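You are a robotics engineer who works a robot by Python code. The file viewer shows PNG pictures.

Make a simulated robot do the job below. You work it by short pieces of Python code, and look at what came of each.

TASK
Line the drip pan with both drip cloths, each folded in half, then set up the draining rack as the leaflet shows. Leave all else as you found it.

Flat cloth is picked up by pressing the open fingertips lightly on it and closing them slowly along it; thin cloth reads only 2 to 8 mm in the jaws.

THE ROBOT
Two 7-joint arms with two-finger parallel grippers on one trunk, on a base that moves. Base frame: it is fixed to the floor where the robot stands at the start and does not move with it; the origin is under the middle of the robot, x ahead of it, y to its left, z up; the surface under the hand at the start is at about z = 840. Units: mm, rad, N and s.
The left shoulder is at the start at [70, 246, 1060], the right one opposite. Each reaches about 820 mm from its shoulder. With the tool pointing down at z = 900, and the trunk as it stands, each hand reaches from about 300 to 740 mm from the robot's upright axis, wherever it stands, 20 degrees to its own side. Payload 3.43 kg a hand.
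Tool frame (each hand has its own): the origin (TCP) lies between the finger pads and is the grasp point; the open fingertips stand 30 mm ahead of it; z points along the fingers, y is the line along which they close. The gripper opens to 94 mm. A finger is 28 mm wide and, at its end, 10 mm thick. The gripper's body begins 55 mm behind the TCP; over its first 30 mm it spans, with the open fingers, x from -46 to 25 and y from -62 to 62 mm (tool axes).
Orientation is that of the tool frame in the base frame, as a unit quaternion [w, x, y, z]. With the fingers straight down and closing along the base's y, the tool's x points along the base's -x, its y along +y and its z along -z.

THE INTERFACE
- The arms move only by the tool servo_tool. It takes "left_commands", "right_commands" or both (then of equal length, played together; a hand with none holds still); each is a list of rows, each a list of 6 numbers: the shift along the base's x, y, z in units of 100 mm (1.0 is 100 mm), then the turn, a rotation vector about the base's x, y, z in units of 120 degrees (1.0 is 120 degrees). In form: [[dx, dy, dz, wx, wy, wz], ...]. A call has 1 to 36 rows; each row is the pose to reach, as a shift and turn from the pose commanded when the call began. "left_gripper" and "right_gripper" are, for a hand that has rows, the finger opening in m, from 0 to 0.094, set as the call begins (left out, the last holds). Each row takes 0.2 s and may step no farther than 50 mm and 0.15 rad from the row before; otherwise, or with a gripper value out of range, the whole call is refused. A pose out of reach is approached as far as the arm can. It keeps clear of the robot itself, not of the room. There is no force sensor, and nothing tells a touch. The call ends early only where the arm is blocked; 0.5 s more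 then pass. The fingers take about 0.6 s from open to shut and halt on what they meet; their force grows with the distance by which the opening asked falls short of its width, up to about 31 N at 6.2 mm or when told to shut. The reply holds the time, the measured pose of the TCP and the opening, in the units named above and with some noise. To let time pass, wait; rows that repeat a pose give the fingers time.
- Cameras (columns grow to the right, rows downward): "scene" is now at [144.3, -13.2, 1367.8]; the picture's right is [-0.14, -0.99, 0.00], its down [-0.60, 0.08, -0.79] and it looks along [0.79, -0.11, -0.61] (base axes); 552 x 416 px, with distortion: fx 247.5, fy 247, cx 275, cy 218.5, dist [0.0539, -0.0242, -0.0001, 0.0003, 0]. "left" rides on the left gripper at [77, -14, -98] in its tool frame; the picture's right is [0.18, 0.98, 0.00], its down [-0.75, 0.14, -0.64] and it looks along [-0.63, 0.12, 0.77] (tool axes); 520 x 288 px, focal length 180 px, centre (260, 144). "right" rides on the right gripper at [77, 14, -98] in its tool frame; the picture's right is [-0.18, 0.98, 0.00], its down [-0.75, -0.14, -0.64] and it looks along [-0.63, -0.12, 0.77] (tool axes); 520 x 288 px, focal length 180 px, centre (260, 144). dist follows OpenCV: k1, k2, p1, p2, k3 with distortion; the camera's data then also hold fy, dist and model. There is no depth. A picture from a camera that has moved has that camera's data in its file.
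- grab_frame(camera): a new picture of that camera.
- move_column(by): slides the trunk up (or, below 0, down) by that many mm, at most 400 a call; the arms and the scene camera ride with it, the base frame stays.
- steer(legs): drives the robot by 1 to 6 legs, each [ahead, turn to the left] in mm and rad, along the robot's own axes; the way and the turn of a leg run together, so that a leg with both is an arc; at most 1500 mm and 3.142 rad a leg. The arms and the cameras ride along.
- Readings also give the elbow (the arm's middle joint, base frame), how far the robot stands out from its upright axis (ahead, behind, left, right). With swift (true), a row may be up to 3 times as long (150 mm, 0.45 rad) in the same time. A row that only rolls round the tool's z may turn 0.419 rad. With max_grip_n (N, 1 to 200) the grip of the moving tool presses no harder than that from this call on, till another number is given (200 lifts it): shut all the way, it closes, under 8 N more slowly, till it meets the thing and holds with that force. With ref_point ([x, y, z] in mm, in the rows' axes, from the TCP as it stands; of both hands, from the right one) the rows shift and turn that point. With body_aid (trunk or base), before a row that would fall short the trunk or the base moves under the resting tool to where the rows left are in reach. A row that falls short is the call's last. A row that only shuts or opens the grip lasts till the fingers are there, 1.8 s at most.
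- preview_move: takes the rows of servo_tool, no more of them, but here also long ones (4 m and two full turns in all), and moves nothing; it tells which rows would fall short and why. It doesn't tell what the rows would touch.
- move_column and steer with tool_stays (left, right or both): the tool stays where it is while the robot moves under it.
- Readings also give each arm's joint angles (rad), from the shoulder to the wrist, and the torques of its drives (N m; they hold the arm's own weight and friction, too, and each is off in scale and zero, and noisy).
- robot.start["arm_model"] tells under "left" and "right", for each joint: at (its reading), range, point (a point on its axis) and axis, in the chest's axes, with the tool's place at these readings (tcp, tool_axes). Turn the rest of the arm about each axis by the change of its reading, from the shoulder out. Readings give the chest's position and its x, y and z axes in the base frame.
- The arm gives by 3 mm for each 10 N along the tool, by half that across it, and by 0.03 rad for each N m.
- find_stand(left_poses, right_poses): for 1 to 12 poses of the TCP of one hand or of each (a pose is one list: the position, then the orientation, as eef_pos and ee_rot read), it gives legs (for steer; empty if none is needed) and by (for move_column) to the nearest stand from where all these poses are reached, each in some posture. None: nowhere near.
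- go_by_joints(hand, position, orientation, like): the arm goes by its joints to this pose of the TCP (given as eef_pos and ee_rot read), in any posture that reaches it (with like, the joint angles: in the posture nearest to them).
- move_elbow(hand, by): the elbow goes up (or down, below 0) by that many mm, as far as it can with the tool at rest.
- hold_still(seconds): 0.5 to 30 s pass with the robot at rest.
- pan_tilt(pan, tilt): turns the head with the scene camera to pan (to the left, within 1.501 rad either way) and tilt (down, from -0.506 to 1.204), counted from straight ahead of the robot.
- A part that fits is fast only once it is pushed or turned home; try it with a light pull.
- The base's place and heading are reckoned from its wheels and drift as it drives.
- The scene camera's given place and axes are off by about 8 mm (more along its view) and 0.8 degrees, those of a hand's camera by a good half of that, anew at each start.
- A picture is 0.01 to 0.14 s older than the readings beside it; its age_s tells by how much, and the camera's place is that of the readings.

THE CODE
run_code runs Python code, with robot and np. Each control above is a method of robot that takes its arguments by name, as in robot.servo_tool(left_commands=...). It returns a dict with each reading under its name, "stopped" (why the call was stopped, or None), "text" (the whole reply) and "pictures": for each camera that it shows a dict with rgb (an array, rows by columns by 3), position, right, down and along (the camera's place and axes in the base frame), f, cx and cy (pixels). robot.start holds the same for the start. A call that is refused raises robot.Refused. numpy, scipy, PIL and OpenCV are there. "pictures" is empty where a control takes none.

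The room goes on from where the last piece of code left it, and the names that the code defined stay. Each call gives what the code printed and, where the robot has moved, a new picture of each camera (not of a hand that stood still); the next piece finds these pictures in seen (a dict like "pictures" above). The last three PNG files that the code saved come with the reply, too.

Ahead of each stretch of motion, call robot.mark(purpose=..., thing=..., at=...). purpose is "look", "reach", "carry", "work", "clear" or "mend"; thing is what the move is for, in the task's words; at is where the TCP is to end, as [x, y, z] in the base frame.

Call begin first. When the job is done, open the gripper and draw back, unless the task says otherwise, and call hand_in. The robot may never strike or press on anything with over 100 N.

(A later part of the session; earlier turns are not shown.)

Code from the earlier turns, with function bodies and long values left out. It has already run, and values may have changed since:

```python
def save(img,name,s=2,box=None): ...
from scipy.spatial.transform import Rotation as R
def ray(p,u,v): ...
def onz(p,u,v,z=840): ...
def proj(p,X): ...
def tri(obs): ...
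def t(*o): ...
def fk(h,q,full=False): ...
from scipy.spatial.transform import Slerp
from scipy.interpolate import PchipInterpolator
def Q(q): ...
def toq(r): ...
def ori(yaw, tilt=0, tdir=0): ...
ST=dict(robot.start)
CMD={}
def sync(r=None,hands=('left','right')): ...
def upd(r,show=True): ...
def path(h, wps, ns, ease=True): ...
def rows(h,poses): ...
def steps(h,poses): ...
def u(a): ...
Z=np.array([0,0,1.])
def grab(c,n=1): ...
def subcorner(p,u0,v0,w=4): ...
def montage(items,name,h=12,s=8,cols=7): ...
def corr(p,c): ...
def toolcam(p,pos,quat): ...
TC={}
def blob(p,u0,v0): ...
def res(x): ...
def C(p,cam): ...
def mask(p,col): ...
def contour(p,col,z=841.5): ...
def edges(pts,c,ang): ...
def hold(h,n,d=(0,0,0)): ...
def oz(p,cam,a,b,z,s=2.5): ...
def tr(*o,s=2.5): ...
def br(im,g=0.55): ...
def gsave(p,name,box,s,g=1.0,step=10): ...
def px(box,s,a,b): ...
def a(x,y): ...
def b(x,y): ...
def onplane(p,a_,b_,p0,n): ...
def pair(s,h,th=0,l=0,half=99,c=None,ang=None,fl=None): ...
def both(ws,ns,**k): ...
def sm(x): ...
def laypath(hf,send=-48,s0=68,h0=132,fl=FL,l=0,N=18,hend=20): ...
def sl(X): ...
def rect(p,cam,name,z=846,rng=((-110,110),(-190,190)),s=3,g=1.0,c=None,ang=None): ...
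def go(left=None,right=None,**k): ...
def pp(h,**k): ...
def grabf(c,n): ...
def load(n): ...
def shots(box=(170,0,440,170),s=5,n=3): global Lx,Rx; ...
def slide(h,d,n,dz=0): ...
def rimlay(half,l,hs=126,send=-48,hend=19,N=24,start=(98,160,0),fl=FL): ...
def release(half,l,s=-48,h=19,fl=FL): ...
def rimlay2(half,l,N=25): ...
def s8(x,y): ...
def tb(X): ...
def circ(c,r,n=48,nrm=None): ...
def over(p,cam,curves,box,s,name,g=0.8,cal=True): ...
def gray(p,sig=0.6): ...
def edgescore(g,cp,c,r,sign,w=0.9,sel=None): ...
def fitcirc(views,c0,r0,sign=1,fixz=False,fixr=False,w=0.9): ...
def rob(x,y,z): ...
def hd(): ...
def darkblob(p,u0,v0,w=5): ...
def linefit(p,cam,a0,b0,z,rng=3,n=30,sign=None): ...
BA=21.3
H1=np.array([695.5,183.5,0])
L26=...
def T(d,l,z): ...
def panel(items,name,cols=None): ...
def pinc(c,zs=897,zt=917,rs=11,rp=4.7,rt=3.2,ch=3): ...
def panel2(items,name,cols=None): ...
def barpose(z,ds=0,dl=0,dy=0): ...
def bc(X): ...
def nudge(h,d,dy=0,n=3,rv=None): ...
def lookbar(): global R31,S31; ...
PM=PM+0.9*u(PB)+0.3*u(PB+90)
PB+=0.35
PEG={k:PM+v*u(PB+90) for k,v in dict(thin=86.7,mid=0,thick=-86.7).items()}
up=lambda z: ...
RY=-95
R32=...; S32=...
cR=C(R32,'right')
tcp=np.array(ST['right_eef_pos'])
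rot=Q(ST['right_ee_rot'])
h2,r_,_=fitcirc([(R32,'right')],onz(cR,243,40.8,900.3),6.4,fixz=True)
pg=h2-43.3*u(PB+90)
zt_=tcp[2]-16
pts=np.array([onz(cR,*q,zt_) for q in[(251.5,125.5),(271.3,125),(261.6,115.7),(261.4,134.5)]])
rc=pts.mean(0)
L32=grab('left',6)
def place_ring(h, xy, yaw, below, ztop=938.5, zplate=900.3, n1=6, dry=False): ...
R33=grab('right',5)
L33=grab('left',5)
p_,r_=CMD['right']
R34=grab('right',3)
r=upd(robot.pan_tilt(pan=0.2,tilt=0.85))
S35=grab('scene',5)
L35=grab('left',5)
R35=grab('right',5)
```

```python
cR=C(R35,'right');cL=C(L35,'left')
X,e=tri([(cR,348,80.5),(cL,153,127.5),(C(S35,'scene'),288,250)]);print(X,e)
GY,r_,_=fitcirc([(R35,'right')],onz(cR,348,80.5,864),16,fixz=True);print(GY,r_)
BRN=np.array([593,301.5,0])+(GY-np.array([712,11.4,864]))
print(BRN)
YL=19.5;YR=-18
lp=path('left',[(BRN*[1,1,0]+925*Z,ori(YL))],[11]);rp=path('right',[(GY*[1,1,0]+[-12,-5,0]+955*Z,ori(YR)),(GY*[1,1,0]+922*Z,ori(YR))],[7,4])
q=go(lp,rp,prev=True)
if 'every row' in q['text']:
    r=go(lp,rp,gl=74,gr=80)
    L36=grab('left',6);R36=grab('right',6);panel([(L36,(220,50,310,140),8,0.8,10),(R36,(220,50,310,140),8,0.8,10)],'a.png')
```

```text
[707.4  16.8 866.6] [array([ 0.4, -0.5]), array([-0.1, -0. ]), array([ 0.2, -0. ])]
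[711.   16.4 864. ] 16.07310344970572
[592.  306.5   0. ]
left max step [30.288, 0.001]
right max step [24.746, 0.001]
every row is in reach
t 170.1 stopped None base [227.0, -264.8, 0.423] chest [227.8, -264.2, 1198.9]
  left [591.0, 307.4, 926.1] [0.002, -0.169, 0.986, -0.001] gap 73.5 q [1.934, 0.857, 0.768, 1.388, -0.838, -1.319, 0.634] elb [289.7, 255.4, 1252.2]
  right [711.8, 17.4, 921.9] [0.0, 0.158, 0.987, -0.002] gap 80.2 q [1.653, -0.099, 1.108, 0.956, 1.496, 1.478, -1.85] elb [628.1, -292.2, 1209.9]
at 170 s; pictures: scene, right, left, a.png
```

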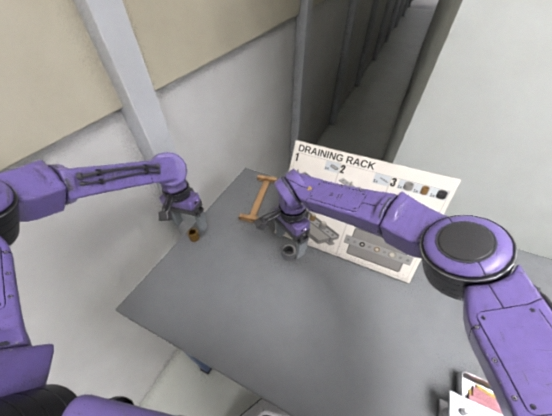

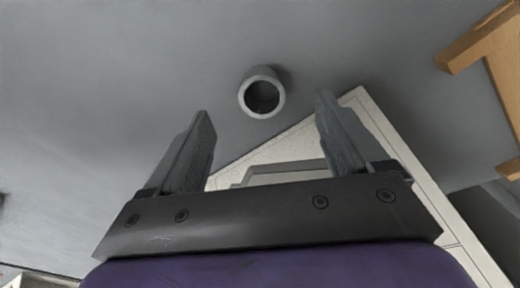

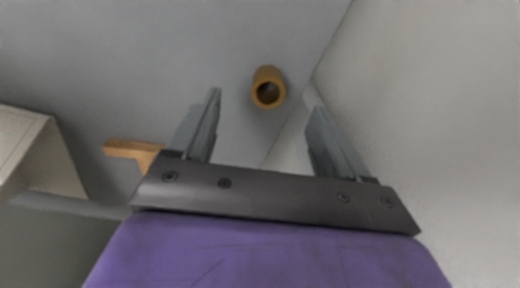

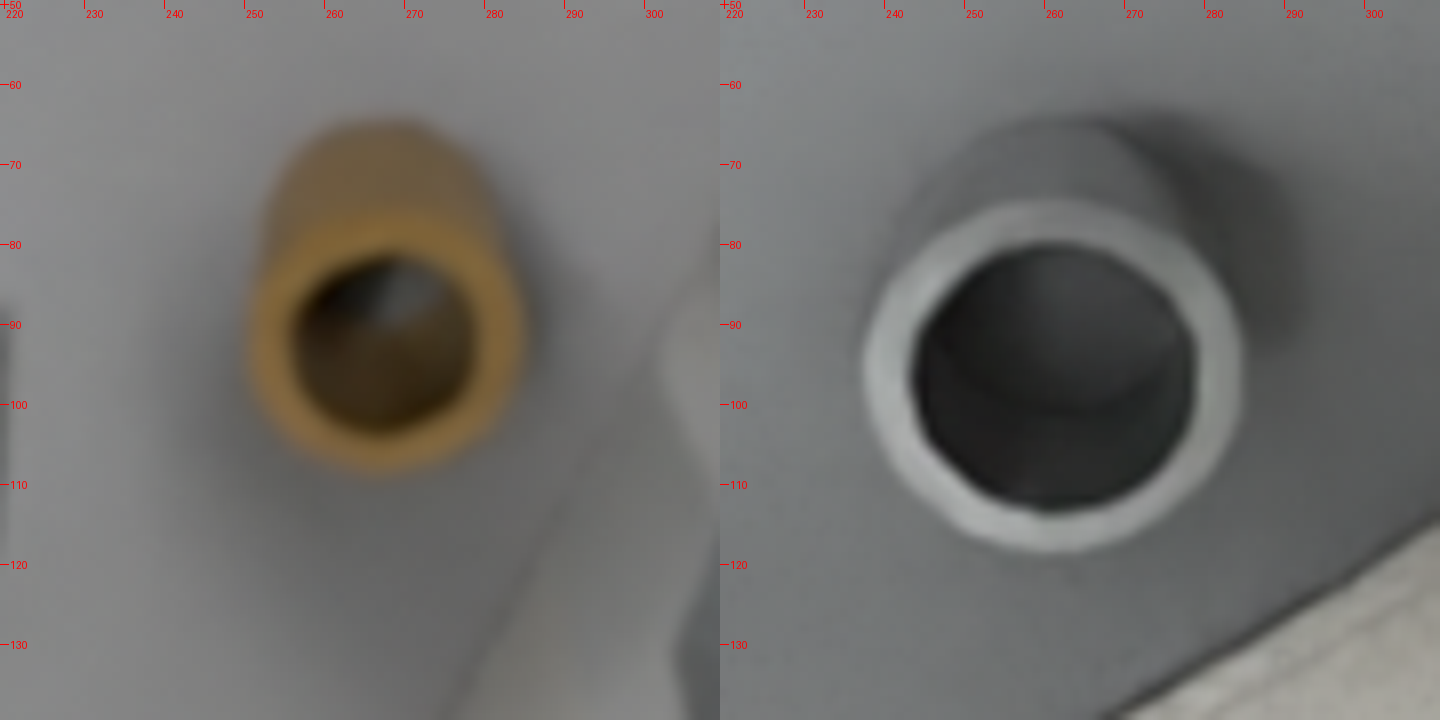

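```python
cL=C(L36,'left');cR=C(R36,'right')
def ringfit(cp,outer,bottom,zs):
    best=None
    for z in zs:
        pts=np.array([onz(cp,*q,z) for q in outer]);c_=pts.mean(0);rr=np.linalg.norm(pts-c_,axis=1).mean()
        b_=onz(cp,*bottom,840);e=abs(np.linalg.norm((b_-c_)[:2])-rr)
        if best is None or e<best[0]:best=(e,c_,rr)
    return best
fb=ringfit(cL,[(250.4,92.5),(285.3,91.5),(268,75.2),(267,109)],(267,64),np.arange(862,880,.5));print(fb)
fg=ringfit(cR,[(237.3,96.5),(285,96),(261.3,74),(261,118.5)],(261.5,64),np.arange(858,874,.5));print(fg)
bi=fitcirc([(L36,'left')],fb[1],10.5,fixz=True);gi=fitcirc([(R36,'right')],fg[1],16,fixz=True);print(bi,gi)
panel2([(L36,'left',[circ(bi[0],fb[2]),circ([*bi[0][:2],840],fb[2]),circ(bi[0],bi[1])],(220,50,310,140),8,0.8),(R36,'right',[circ(gi[0],fg[2]),circ([*gi[0][:2],840],fg[2]),circ(gi[0],gi[1])],(220,50,310,140),8,0.8)],'a.png')
```

```text
(np.float64(0.08767805718616373), array([585.9, 307.2, 870. ]), np.float64(16.34779870688001))
(np.float64(0.07596487516134331), array([708.6,  16.7, 864. ]), np.float64(21.39658724347202))
(array([586.3, 307.3, 870. ]), np.float64(11.05530871497879), np.float64(-5.215857023919567)) (array([709.3,  16.6, 864. ]), np.float64(16.271569615383466), np.float64(-8.02280653245496))
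at 170 s; pictures: a.png
```

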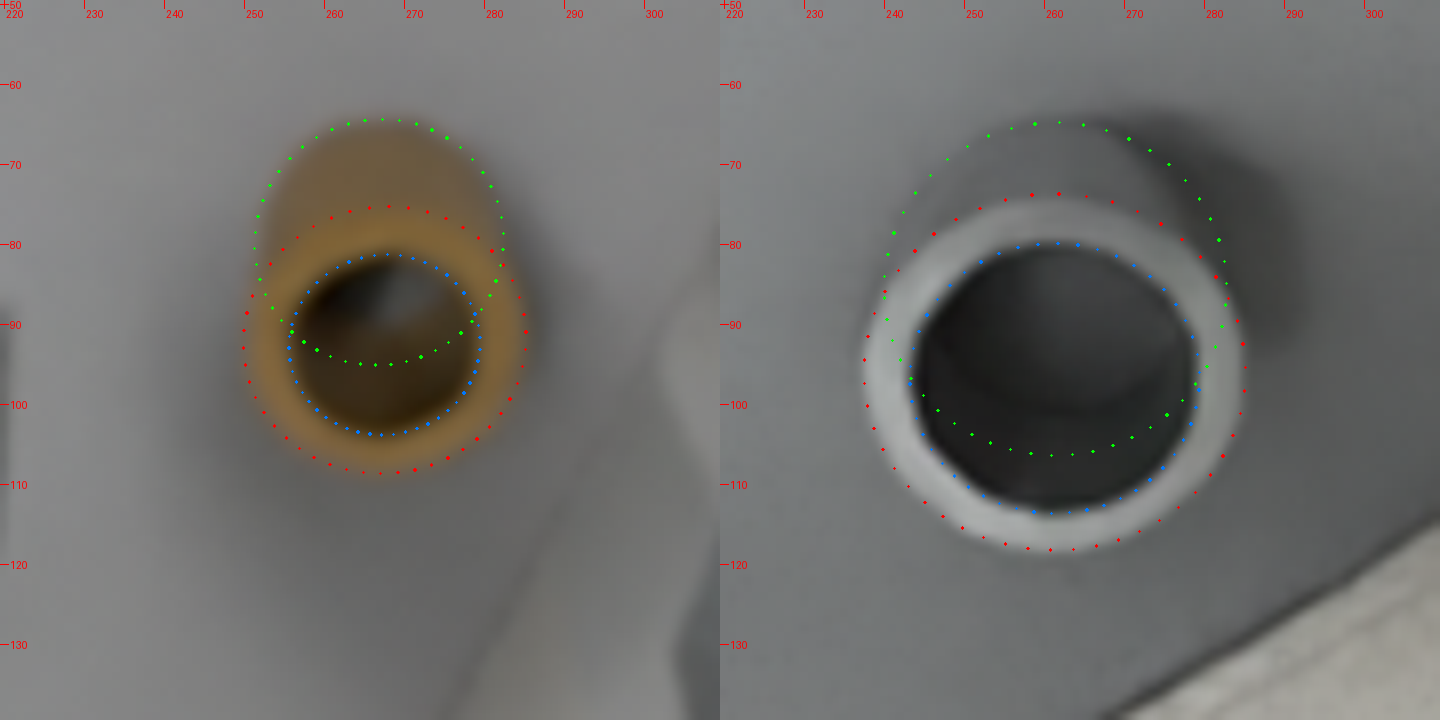

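```python
e1=onz(cR,215,183,840);e2=onz(cR,362,85,840);print(tb(e1),tb(e2),max(tb(np.array([709,16.7,846])+ori(YR).apply([sx,52,0]))[0] for sx in(-14,14)))
sync()
tl_=np.array([586.2,307.3,877.]);tr_=np.array([709.0,17.2,876.])
robot.mark(purpose='reach',thing='brown and grey rings of the draining rack',at=tl_.tolist())
r=go(path('left',[(tl_,ori(YL))],[8]),path('right',[(tr_,ori(YR))],[8]));print(r['left_joint torques'],r['right_joint torques'])
if r['left_eef_pos'][2]<880 and r['right_eef_pos'][2]<879:
    r=go(hold('left',4),hold('right',4),gl=0,gr=0)
    ZB=r['left_eef_pos'][2]-840;ZG=r['right_eef_pos'][2]-840
L37=grab('left',6);R37=grab('right',6);panel([(L37,(220,75,310,165),8,0.8,10),(R37,(220,75,310,165),8,0.8,10)],'a.png')
```

```text
[ 779.6 -248.1  840. ] [762.3 -17.2 840. ] 738.7705492043324
t 172.1 stopped None base [227.0, -264.8, 0.423] chest [227.6, -264.3, 1198.9]
  left [586.1, 307.1, 876.0] [-0.005, -0.168, 0.986, 0.001] gap 73.5 q [1.831, 0.817, 0.744, 1.335, -0.873, -1.204, 0.583] elb [301.3, 257.4, 1234.4]
  right [709.0, 15.6, 876.9] [-0.002, 0.157, 0.988, 0.003] gap 80.2 q [1.559, -0.119, 1.089, 0.908, 1.477, 1.403, -1.833] elb [628.0, -292.7, 1181.5]
[14.55, -1.48, 9.48, -2.6, -0.01, 0.13, 0.01] [17.81, 0.39, 4.28, -1.44, 0.03, -0.1, 0.1]
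t 173.2 stopped None base [227.0, -264.8, 0.423] chest [227.5, -264.6, 1198.9]
  left [585.9, 306.8, 875.9] [-0.004, -0.168, 0.986, 0.001] gap 31.4 q [1.813, 0.829, 0.775, 1.335, -0.892, -1.22, 0.593] elb [298.5, 255.0, 1229.4]
  right [708.8, 15.6, 877.0] [0.0, 0.156, 0.988, 0.001] gap 40.0 q [1.559, -0.119, 1.089, 0.911, 1.473, 1.4, -1.827] elb [627.6, -291.9, 1182.5]
at 173 s; pictures: scene, right, left, a.png
```

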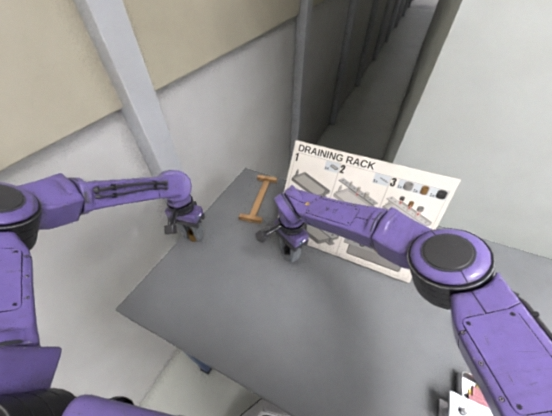

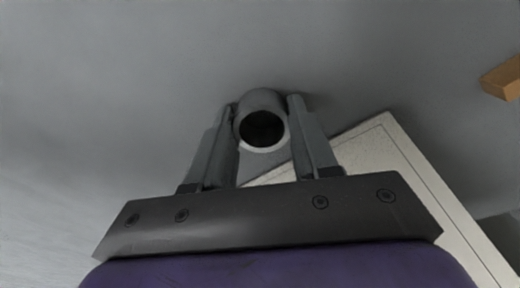

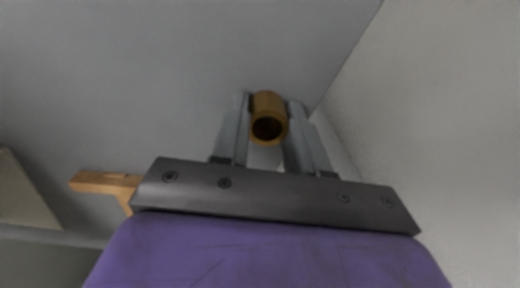

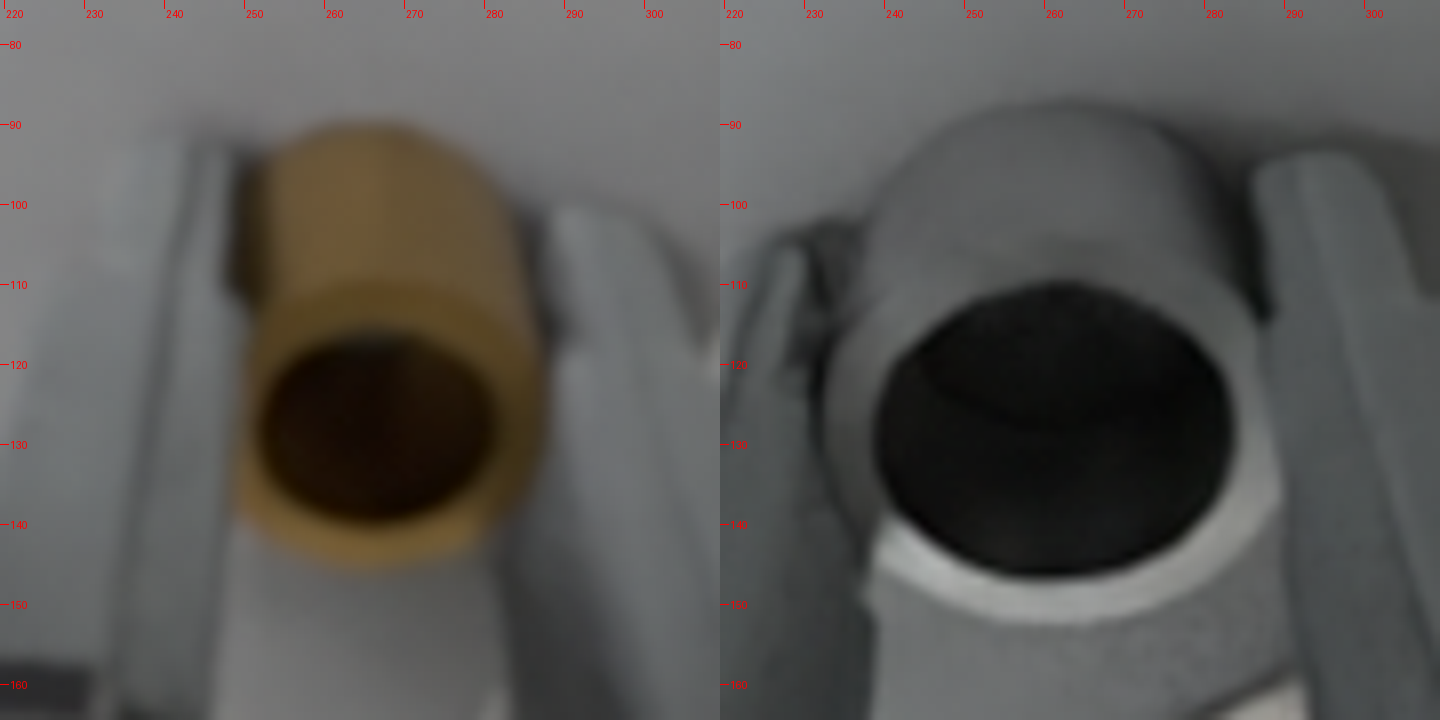

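```python
sync()
lp=path('left',[(CMD['left'][0]+[0,-8,55],ori(YL)),(rob(480,110,1030),ori(hd()-30))],[4,9])
rp=path('right',[(CMD['right'][0]+[-8,-4,55],ori(YR)),(rob(450,-215,1030),ori(hd()-55))],[4,9])
print(min(np.linalg.norm((a_[0]-(b_[0]+b_[1].apply([77,14,0])))[:2])for a_,b_ in zip(lp,rp)))
q=go(lp,rp,prev=True)
if 'every row' in q['text']:
    robot.mark(purpose='carry',thing='brown and grey rings of the draining rack',at=[605,-620,936])
    r=go(lp,rp)
    r=upd(robot.steer(legs=[[0,-1.07]]),False)
    r=upd(robot.pan_tilt(pan=0.0,tilt=0.95));sync(r)
    S38=grab('scene',6);L38=grab('left',6);R38=grab('right',6);gsave(S38,'a.png',(225,170,350,300),9,1.0)
```

```text
249.73984644621487
left max step [48.574, 0.049]
right max step [53.002, 0.025]
every row is in reach
Traceback (most recent call last):
  File "code79", line 9, in <module>
    r=go(lp,rp)
  File "code24", line 4, in go
    r=_go(left,right,**k)
  File "code4", line 50, in go
    r=robot.servo_tool(**a,**kw);upd(r,show)
Refused: row 13 steps farther than a row can; nothing moved
at 173 s; pictures: scene
```

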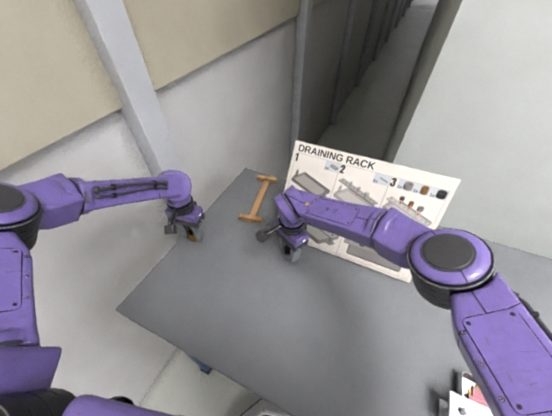

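```python
from scipy.interpolate import CubicHermiteSpline
_path=path
def path(h,wps,ns,ease=True):
    if len(wps)==1: return _path(h,wps,ns,ease)
    p0,r0=CMD[h];ps=np.array([p0]+[np.array(w[0],float) for w in wps]);rs=[r0]+[w[1] for w in wps]
    ts=np.concatenate([[0],np.cumsum(ns)]).astype(float);tt=np.arange(1,ts[-1]+1)
    dv=PchipInterpolator(ts,ps).derivative()(ts);dv[0]*=0.5;dv[-1]*=0.15
    pp_=CubicHermiteSpline(ts,ps,dv)(tt);rr=Slerp(ts,R.concatenate(rs))(tt)
    return [(pp_[i],rr[i]) for i in range(len(tt))]
lp=path('left',[(CMD['left'][0]+[0,-8,55],ori(YL)),(rob(480,110,1030),ori(hd()-30))],[4,11])
rp=path('right',[(CMD['right'][0]+[-8,-4,55],ori(YR)),(rob(450,-215,1030),ori(hd()-55))],[4,11])
print(steps('left',lp),steps('right',rp))
robot.mark(purpose='carry',thing='brown and grey rings of the draining rack',at=[605,-620,936])
r=go(lp,rp)
r=upd(robot.steer(legs=[[0,-1.07]]),False)
r=upd(robot.pan_tilt(pan=0.0,tilt=0.95));sync(r)
S38=grab('scene',6);L38=grab('left',6);R38=grab('right',6);gsave(S38,'a.png',(225,170,350,300),9,1.0)
```

```text
(np.float64(35.745222997692196), 0.04008527088519944) (np.float64(38.60121002428668), 0.02025198393071845)
t 176.8 stopped None base [227.0, -264.8, 0.423] chest [228.9, -265.2, 1197.8]
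  left [618.9, 32.4, 1030.8] [0.002, 0.049, 0.999, 0.001] gap 31.4 q [2.168, 0.525, 0.944, 1.82, -0.719, -1.41, 0.927] elb [348.8, 193.0, 1332.5]
  right [726.3, -276.2, 1029.0] [-0.003, 0.263, 0.965, 0.001] gap 40.0 q [2.171, 0.934, 0.955, 2.03, 1.375, 1.576, -1.698] elb [631.8, -590.2, 1296.1]
t 181.2 stopped None base [226.3, -268.2, -0.645] chest [228.5, -265.8, 1198.7]
  left [677.8, -467.1, 1031.0] [0.002, 0.552, 0.834, -0.002] gap 31.4 q [2.168, 0.529, 0.944, 1.824, -0.721, -1.403, 0.922] elb [688.7, -149.8, 1333.8]
  right [456.3, -707.0, 1028.5] [0.001, 0.722, 0.692, 0.002] gap 40.0 q [2.173, 0.935, 0.955, 2.035, 1.37, 1.574, -1.686] elb [133.1, -782.0, 1290.7]
at 181 s; pictures: scene, right, left, a.png
```

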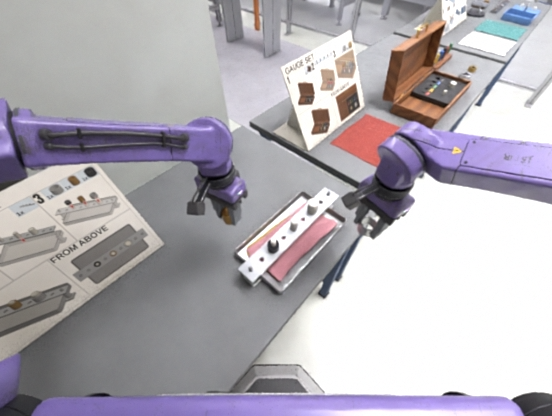

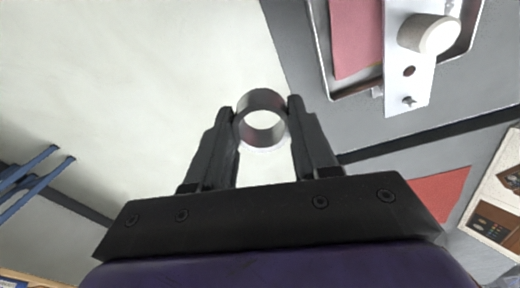

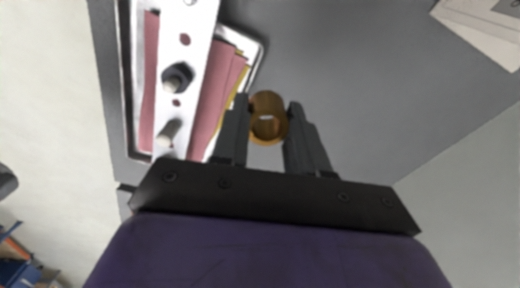

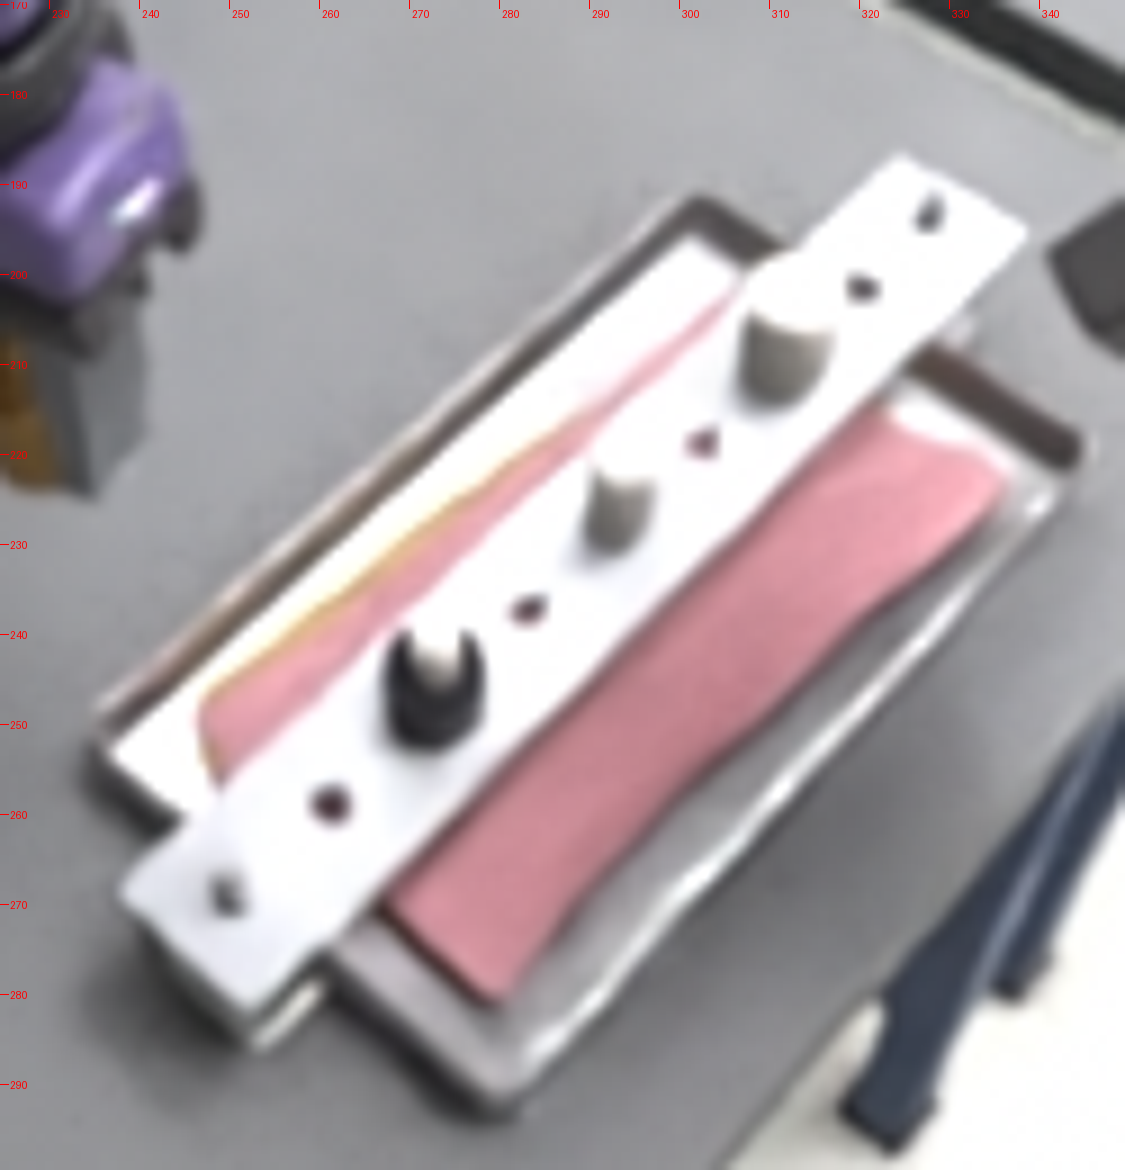

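```python
def holes(p,qs): return np.array([onz(C(p,'scene'),*darkblob(p,*q,4),900.3) for q in qs])
a_=holes(S32,[(262,258.3),(284,237),(303.5,218.2),(321,201.2)]);b_=holes(S38,[(261.2,259),(283.2,237.2),(302.5,218.7),(320.3,201.5)]);print(a_,b_-a_)
dr=(b_-a_).mean(0)*[1,1,0];PM=PM+dr
PEG={k:PM+v*u(PB+90) for k,v in dict(thin=86.7,mid=0,thick=-86.7).items()};print(PEG)
YL=-75
lp=path('left',[(PEG['mid']+1015*Z,ori(YL))],[9]);q=go(lp,prev=True)
if 'every row' in q['text']:
    robot.mark(purpose='carry',thing='brown ring of the draining rack',at=[float(x) for x in PEG['mid']+936*Z])
    r=go(lp)
    L39=grab('left',8);R39=grab('right',6);gsave(L39,'a.png',(215,10,325,155),8,0.8,5)
```

```text
[[ 581.3 -493.2  900.3]
 [ 603.5 -579.   900.3]
 [ 612.5 -666.1  900.3]
 [ 627.9 -748.7  900.3]] [[ 1.3  3.4  0. ]
 [-4.1  2.4  0. ]
 [ 1.6  5.6  0. ]
 [ 2.5  3.   0. ]]
{'thin': array([ 590.5, -531.2,    0. ]), 'mid': array([ 605.4, -616.6,    0. ]), 'thick': array([ 620.4, -702. ,    0. ])}
left max step [27.627, 0.023]
every row is in reach
t 183.5 stopped None base [226.3, -268.2, -0.645] chest [228.0, -266.3, 1199.0]
  left [603.9, -615.7, 1014.3] [0.001, 0.607, 0.794, -0.002] gap 31.4 q [1.965, 0.016, 1.073, 1.309, -0.609, -1.47, 0.867] elb [636.5, -294.7, 1298.3]
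  right [457.2, -708.2, 1028.2] [0.001, 0.722, 0.692, 0.002] gap 40.0 q [2.173, 0.935, 0.955, 2.035, 1.37, 1.573, -1.684] elb [133.1, -782.0, 1290.7]
at 184 s; pictures: scene, left, a.png
```

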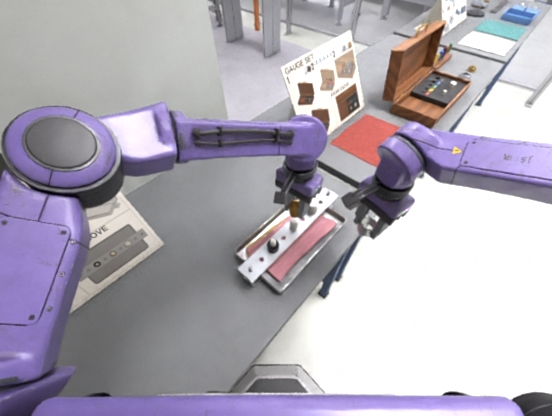

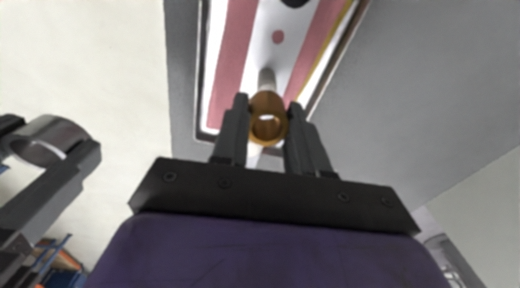

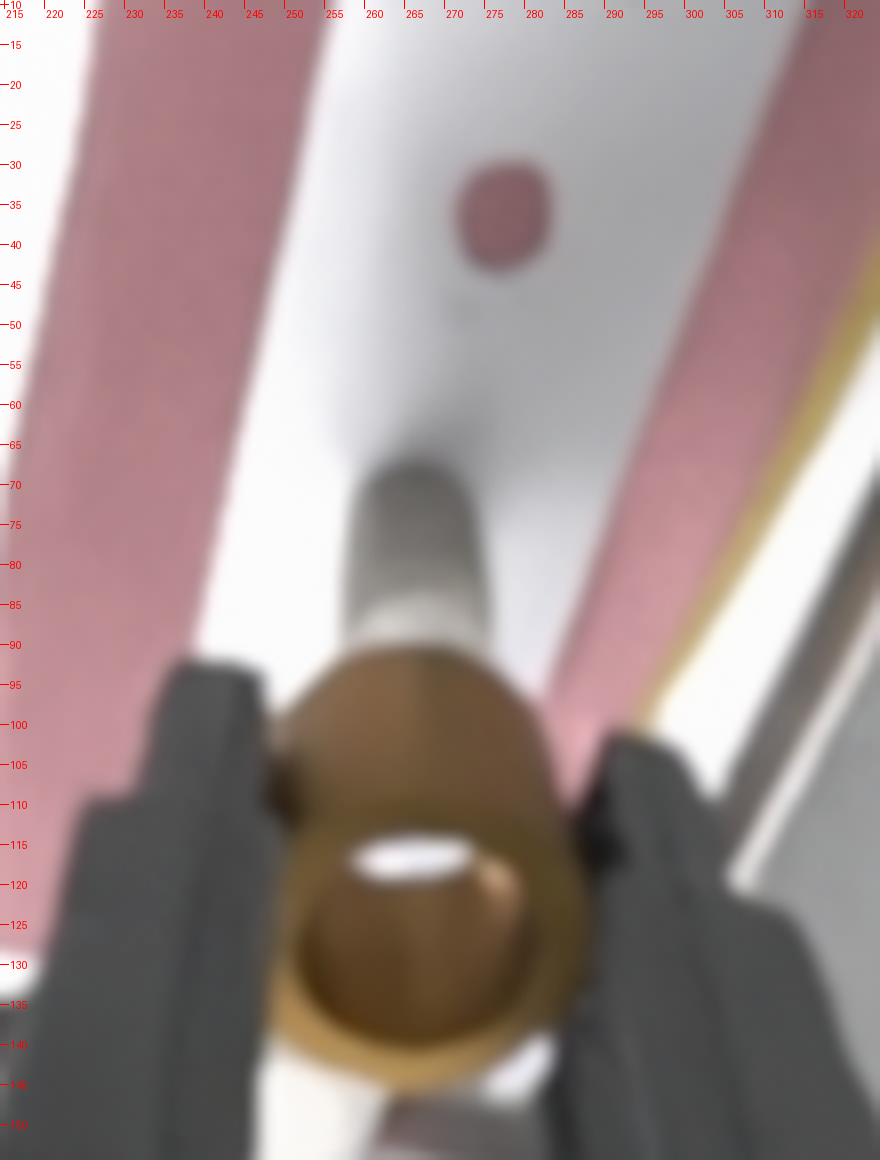

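```python
cL=C(L39,'left');tcp=np.array(ST['left_eef_pos']);rot=Q(ST['left_ee_rot'])
h3,r_,_=fitcirc([(L39,'left')],onz(cL,277.5,36.5,900.3),6.4,fixz=True);pg=h3-43.3*u(PB+90);print(h3,r_,'peg',pg,PEG['mid'])
# ring in hand: fitted at the grip, when it stood on the table
cg=C(L37,'left');c_,r_,_=fitcirc([(L37,'left')],onz(cg,266.5,128,870),11,fixz=True)
uv=proj(cg,c_)[0];rc=onz(cL,*uv,tcp[2]-(ZB-30));print('ring top',rc,r_,uv,'tool',rot.inv().apply(rc-tcp))
rb=rc+rot.apply([0,0,30])
over(L39,'left',[circ(rc,16.2),circ(rb,16.2),circ([*pg[:2],900.3],10,24),circ([*pg[:2],934],10,24),circ(rc,11,24),circ(rb,11,24)],(235,55,300,155),11,'a.png',0.7)
print('shift',(pg-rb)[:2])
```

```text
[ 600.  -575.5  900.3] 6.40567362355056 peg [ 607.5 -618.1  900.3] [ 605.4 -616.6    0. ]
ring top [ 606.  -617.1 1008.4] 11.104372856163394 [266.4 128.9] tool [-1.9  1.7  5.9]
shift [ 1.5 -0.9]
at 184 s; pictures: a.png
```

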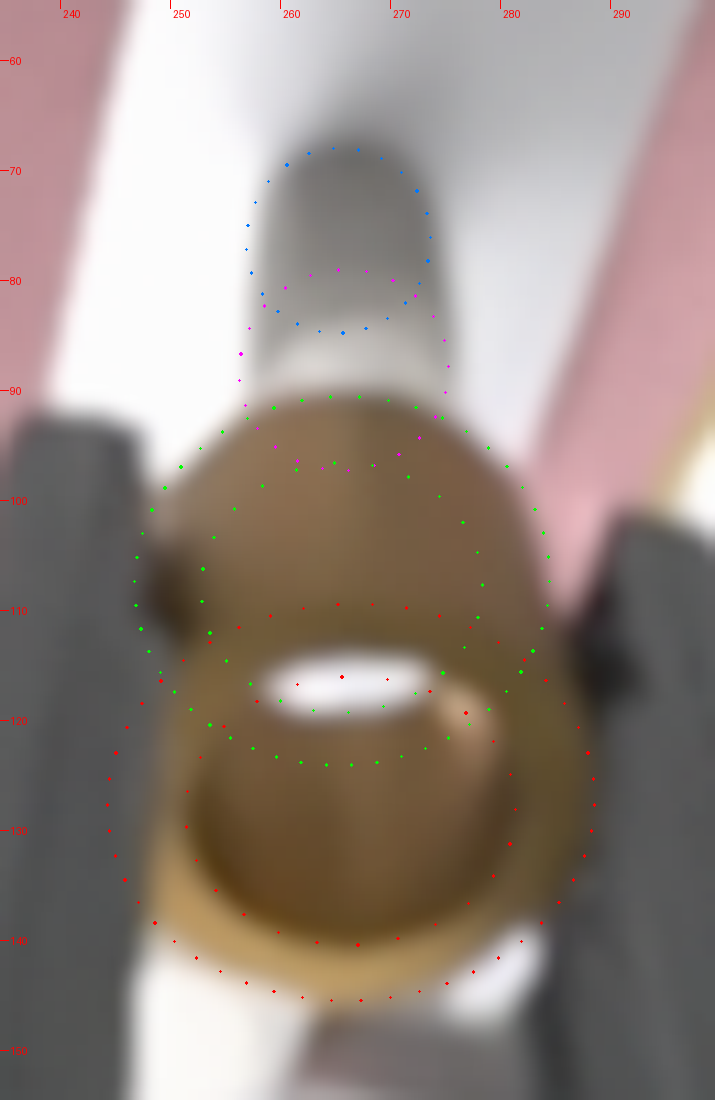

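```python
c26=C(L26,'left');ax=H1+170*u(BA)
for z in(896,899,902,905):print(z-862,proj(c26,[[ax[0],ax[1],z],[*(ax-10*u(BA))[:2],z-3]]))
cR=C(R39,'right');gsave(R39,'a.png',(380,0,480,110),9,1.0,5)
pk_=PEG['thick'];print([ (z,proj(cR,[pk_[0]+2,pk_[1]-1.5,z])[0]) for z in(900,935,940,945)])
```

```text
34 [[268.4 144.3]
 [271.8 128.7]]
37 [[268.6 147.6]
 [272.  131.7]]
40 [[268.7 150.9]
 [272.3 134.8]]
43 [[268.9 154.4]
 [272.6 138.1]]
[(900, array([414.2,  31.9])), (935, array([439.5,  38.1])), (940, array([443.8,  39.1])), (945, array([448.3,  40.2]))]
at 184 s; pictures: a.png
```

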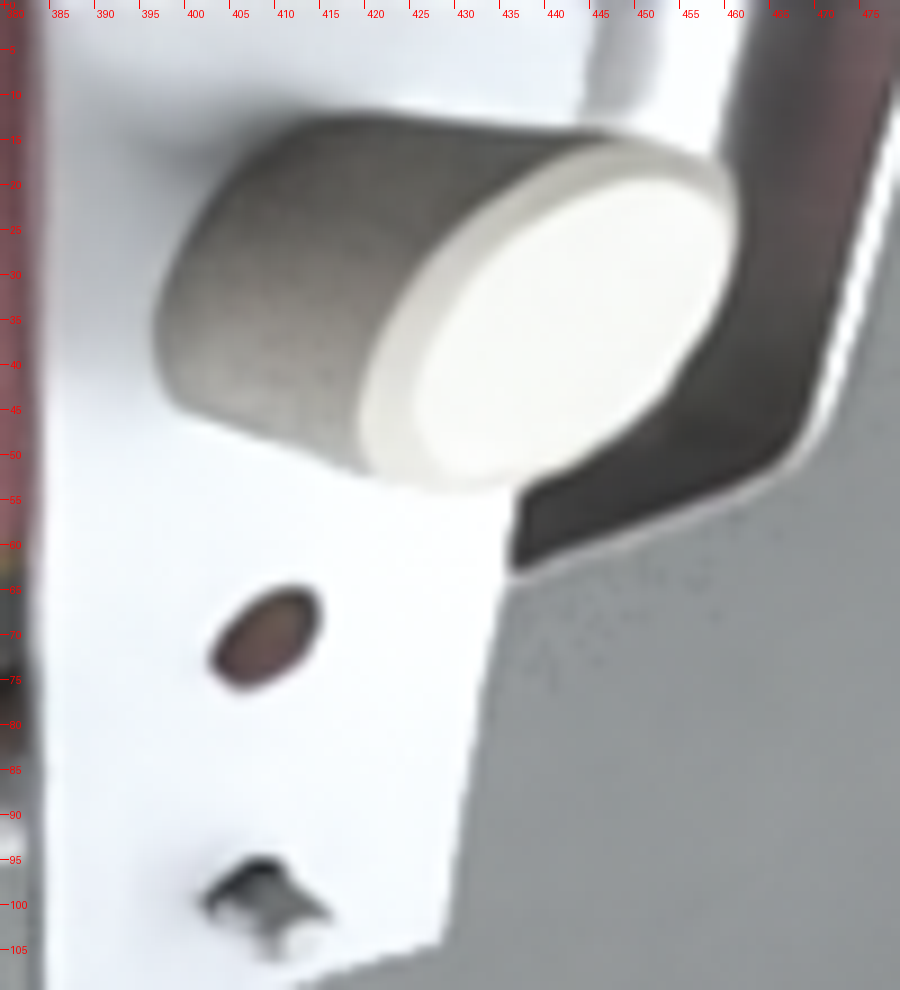

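```python
print(place_ring('left',tcp[:2]+[2.1,-1.2],YL,ZB,ztop=941))
L40=grab('left',5);R40=grab('right',5);S40=grab('scene',4)
panel([(L40,(215,60,315,170),7,0.7,10),(S40,(255,180,335,270),8,1.0,10)],'a.png')
```

```text
hover [ 607.3 -617.7  980.9] err [-1.3  0.9] [15.43, 2.62, 9.74, -4.32, 0.02, 0.12, 0.0]
entered [ 607.4 -616.2  969.4] want z 967.9 [15.06, 1.98, 9.64, -3.15, 0.19, 0.1, 0.07]
down [607.1, -617.0, 936.5] seat z 936.1999999999999 [13.3, 1.32, 8.05, -2.3, 0.24, 0.17, 0.01] 31.4
True
at 188 s; pictures: scene, left, a.png
```

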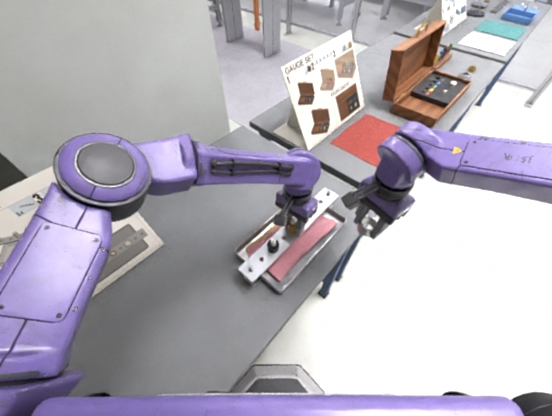

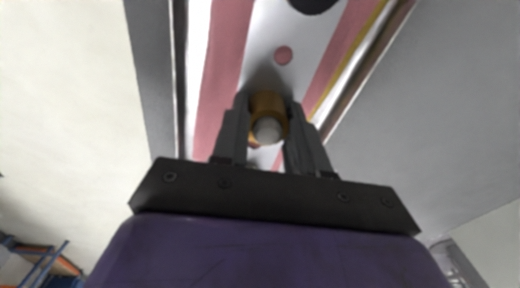

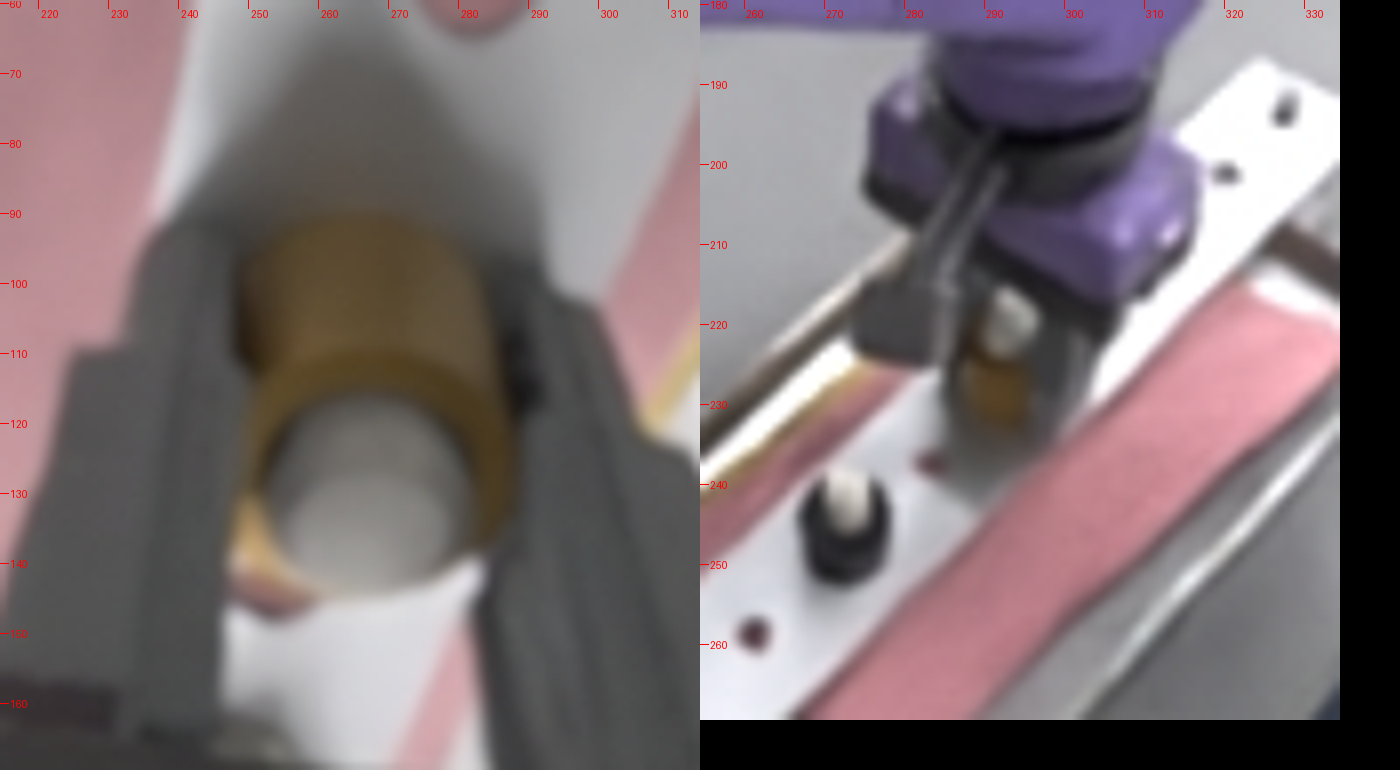

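```python
TK=onz(cR,443.2,36,940.3);print(TK)
sync();p_,r_=CMD['left'];keep=dict(CMD)
first=[(p_+k*Z,r_) for k in(0,1,10,30,55)];CMD['left']=first[-1]
lp=first+path('left',[(np.array([628.,-560,1030]),ori(-68)),(rob(420,230,1040),ori(hd()-15))],[4,10]);CMD.update(keep)
RY=-92
rp=hold('right',9)+path('right',[(TK*[1,1,0]+1022*Z,ori(RY))],[10])
print(min(np.linalg.norm((a_[0]-(b_[0]+b_[1].apply([77,14,0])))[:2])for a_,b_ in zip(lp,rp)))
q=go(lp,rp,prev=True)
if 'every row' in q['text']:
    robot.mark(purpose='carry',thing='grey ring of the draining rack',at=[float(x) for x in TK*[1,1,0]+937*Z])
    r=go(lp,rp,gl=70)
    R41=grab('right',8);gsave(R41,'a.png',(205,5,320,160),8,0.8,5)
```

```text
[ 620.6 -700.6  940.3]
133.14595558811718
left max step [30.051, 0.032]
right max step [23.987, 0.001]
every row is in reach
t 193.1 stopped None base [226.3, -268.2, -0.645] chest [228.2, -265.9, 1199.2]
  left [697.4, -335.7, 1036.7] [-0.002, 0.437, 0.899, 0.0] gap 70.5 q [2.445, 0.946, 0.698, 2.159, -0.794, -1.471, 1.105] elb [676.8, -12.8, 1326.4]
  right [619.5, -699.7, 1023.2] [0.001, 0.719, 0.695, 0.001] gap 40.0 q [1.932, 0.394, 1.08, 1.365, 1.513, 1.573, -1.815] elb [295.1, -735.2, 1283.6]
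at 193 s; pictures: scene, right, left, a.png
```

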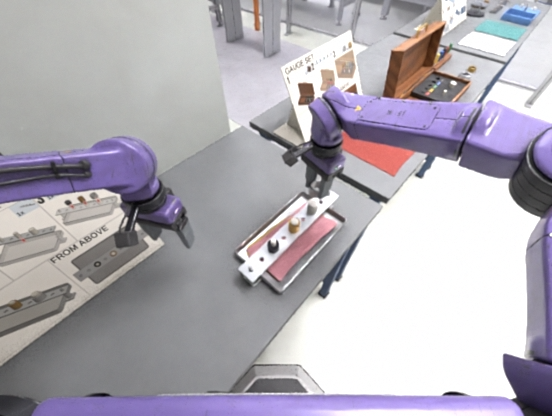

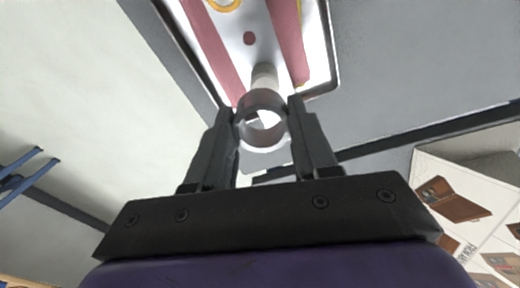

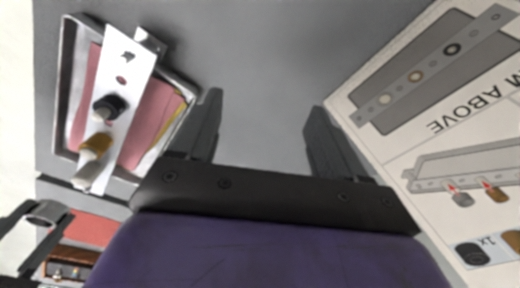

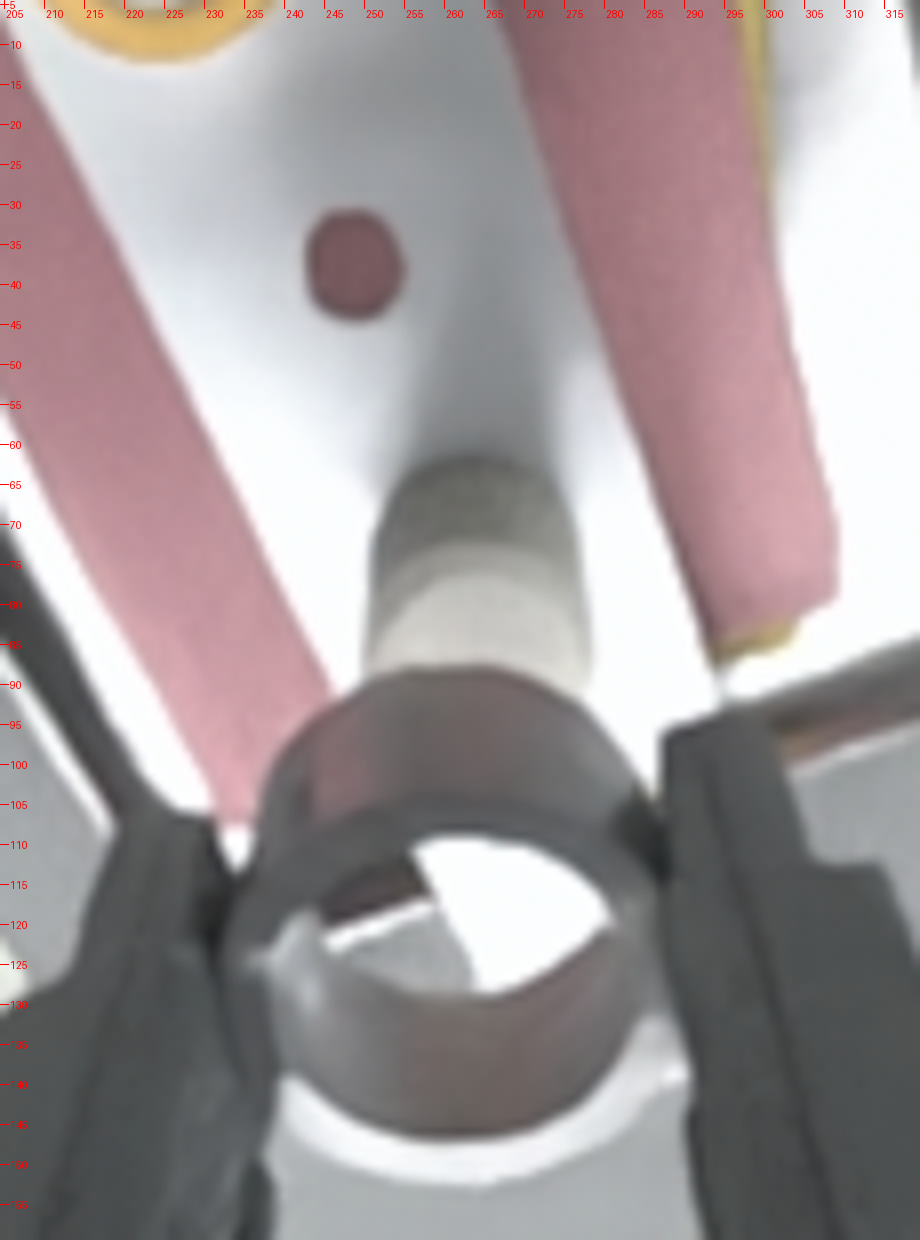

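```python
cR=C(R41,'right');tcp=np.array(ST['right_eef_pos']);rot=Q(ST['right_ee_rot'])
h4,r_,_=fitcirc([(R41,'right')],onz(cR,248.7,37.5,900.3),6.4,fixz=True);pg=h4-43.3*u(PB+90);print(h4,r_,'peg',pg,TK)
cg=C(R37,'right');c_,r_,_=fitcirc([(R37,'right')],onz(cg,261.2,129,864),16.2,fixz=True)
uv=proj(cg,c_)[0];rc=onz(cR,*uv,tcp[2]-(ZG-24));print('ring top',rc,r_,uv,'tool',rot.inv().apply(rc-tcp))
rb=rc+rot.apply([0,0,24])
over(R41,'right',[circ(rc,16.2),circ(rb,16.2),circ([*pg[:2],900.3],15,32),circ([*pg[:2],937.5],15,32),circ(rc,21.2),circ(rb,21.2)],(225,50,300,160),11,'a.png',0.8)
print('shift',(pg-rb)[:2])
```

```text
[ 612.1 -660.   900.3] 6.55087966838075 peg [ 619.5 -702.6  900.3] [ 620.6 -700.6  940.3]
ring top [ 616.4 -701.6 1010.2] 16.206694849146267 [261.4 130.3] tool [-2. -3. 13.]
shift [ 3. -1.]
at 193 s; pictures: a.png
```

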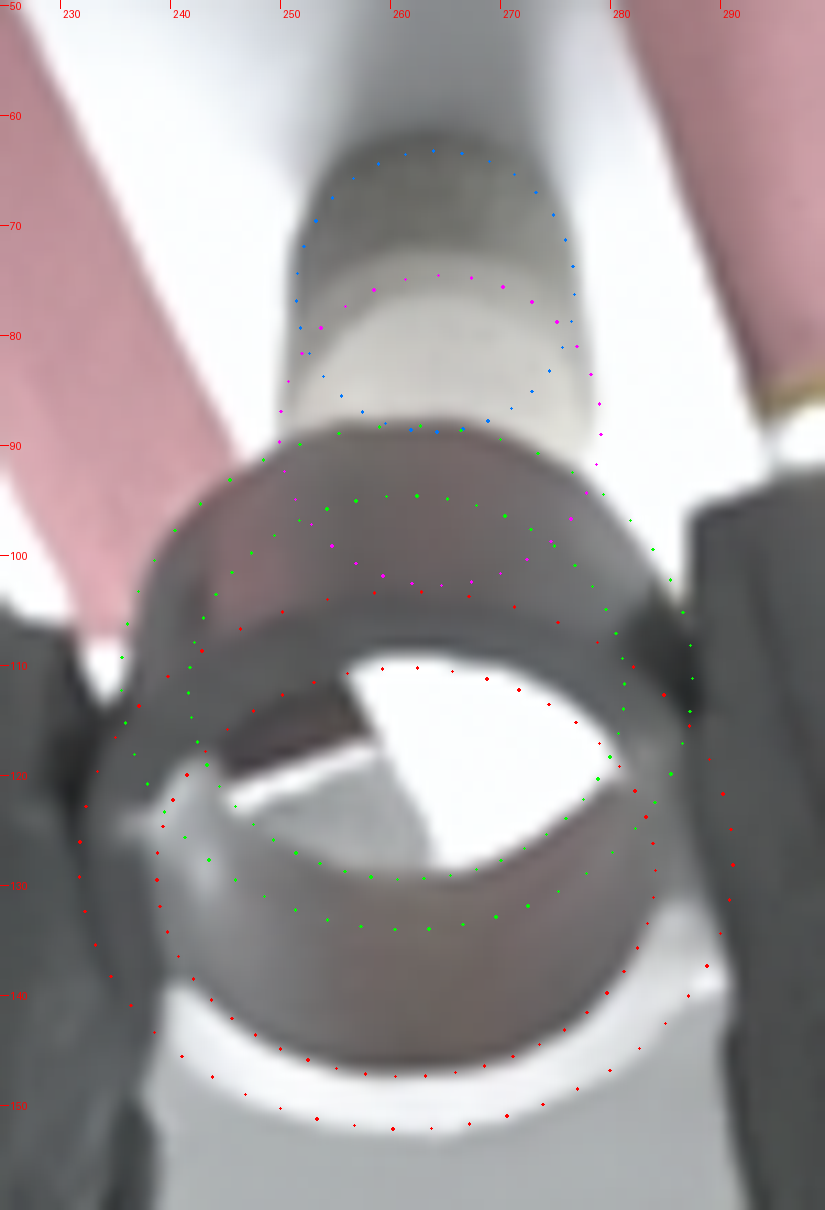

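```python
def tcp_of(p,h):
    A=np.stack([p['right'],p['down'],p['along']],1);B=np.stack([TC[h]['right'],TC[h]['down'],TC[h]['along']],1)
    Rm=R.from_matrix(A@np.linalg.inv(B));return np.array(p['position'])-Rm.apply(TC[h]['position']),Rm
t2,r2=tcp_of(R41,'right');print(t2,tcp,toq(r2));tip=t2+r2.apply([0,0,ZG])
print(place_ring('right',tip[:2]+[2.8,0.3],RY,ZG,ztop=941))
R42=grab('right',5);L42=grab('left',5);S42=grab('scene',4)
panel([(R42,(210,60,315,170),7,0.7,10),(L42,(45,110,135,210),7,1.0,10)],'a.png')
```

```text
[ 617.4 -700.  1022.1] [ 619.5 -699.7 1023.2] [4.3963014617066244e-05, 0.7194596162367523, 0.694534201947517, -0.0003178000066632598]
hover [ 620.1 -700.9  981.5] err [-0.   1.1] [18.25, -0.21, 5.82, -2.19, -0.03, -0.04, 0.09]
entered [ 621.3 -699.1  969.7] want z 969.0 [17.83, -0.1, 5.37, -1.89, 0.29, 0.45, 0.04]
down [621.8, -700.3, 935.8] seat z 937.3 [16.78, -0.52, 5.08, -0.76, 0.4, 0.39, 0.15] 40.0
True
at 198 s; pictures: scene, right, a.png
```

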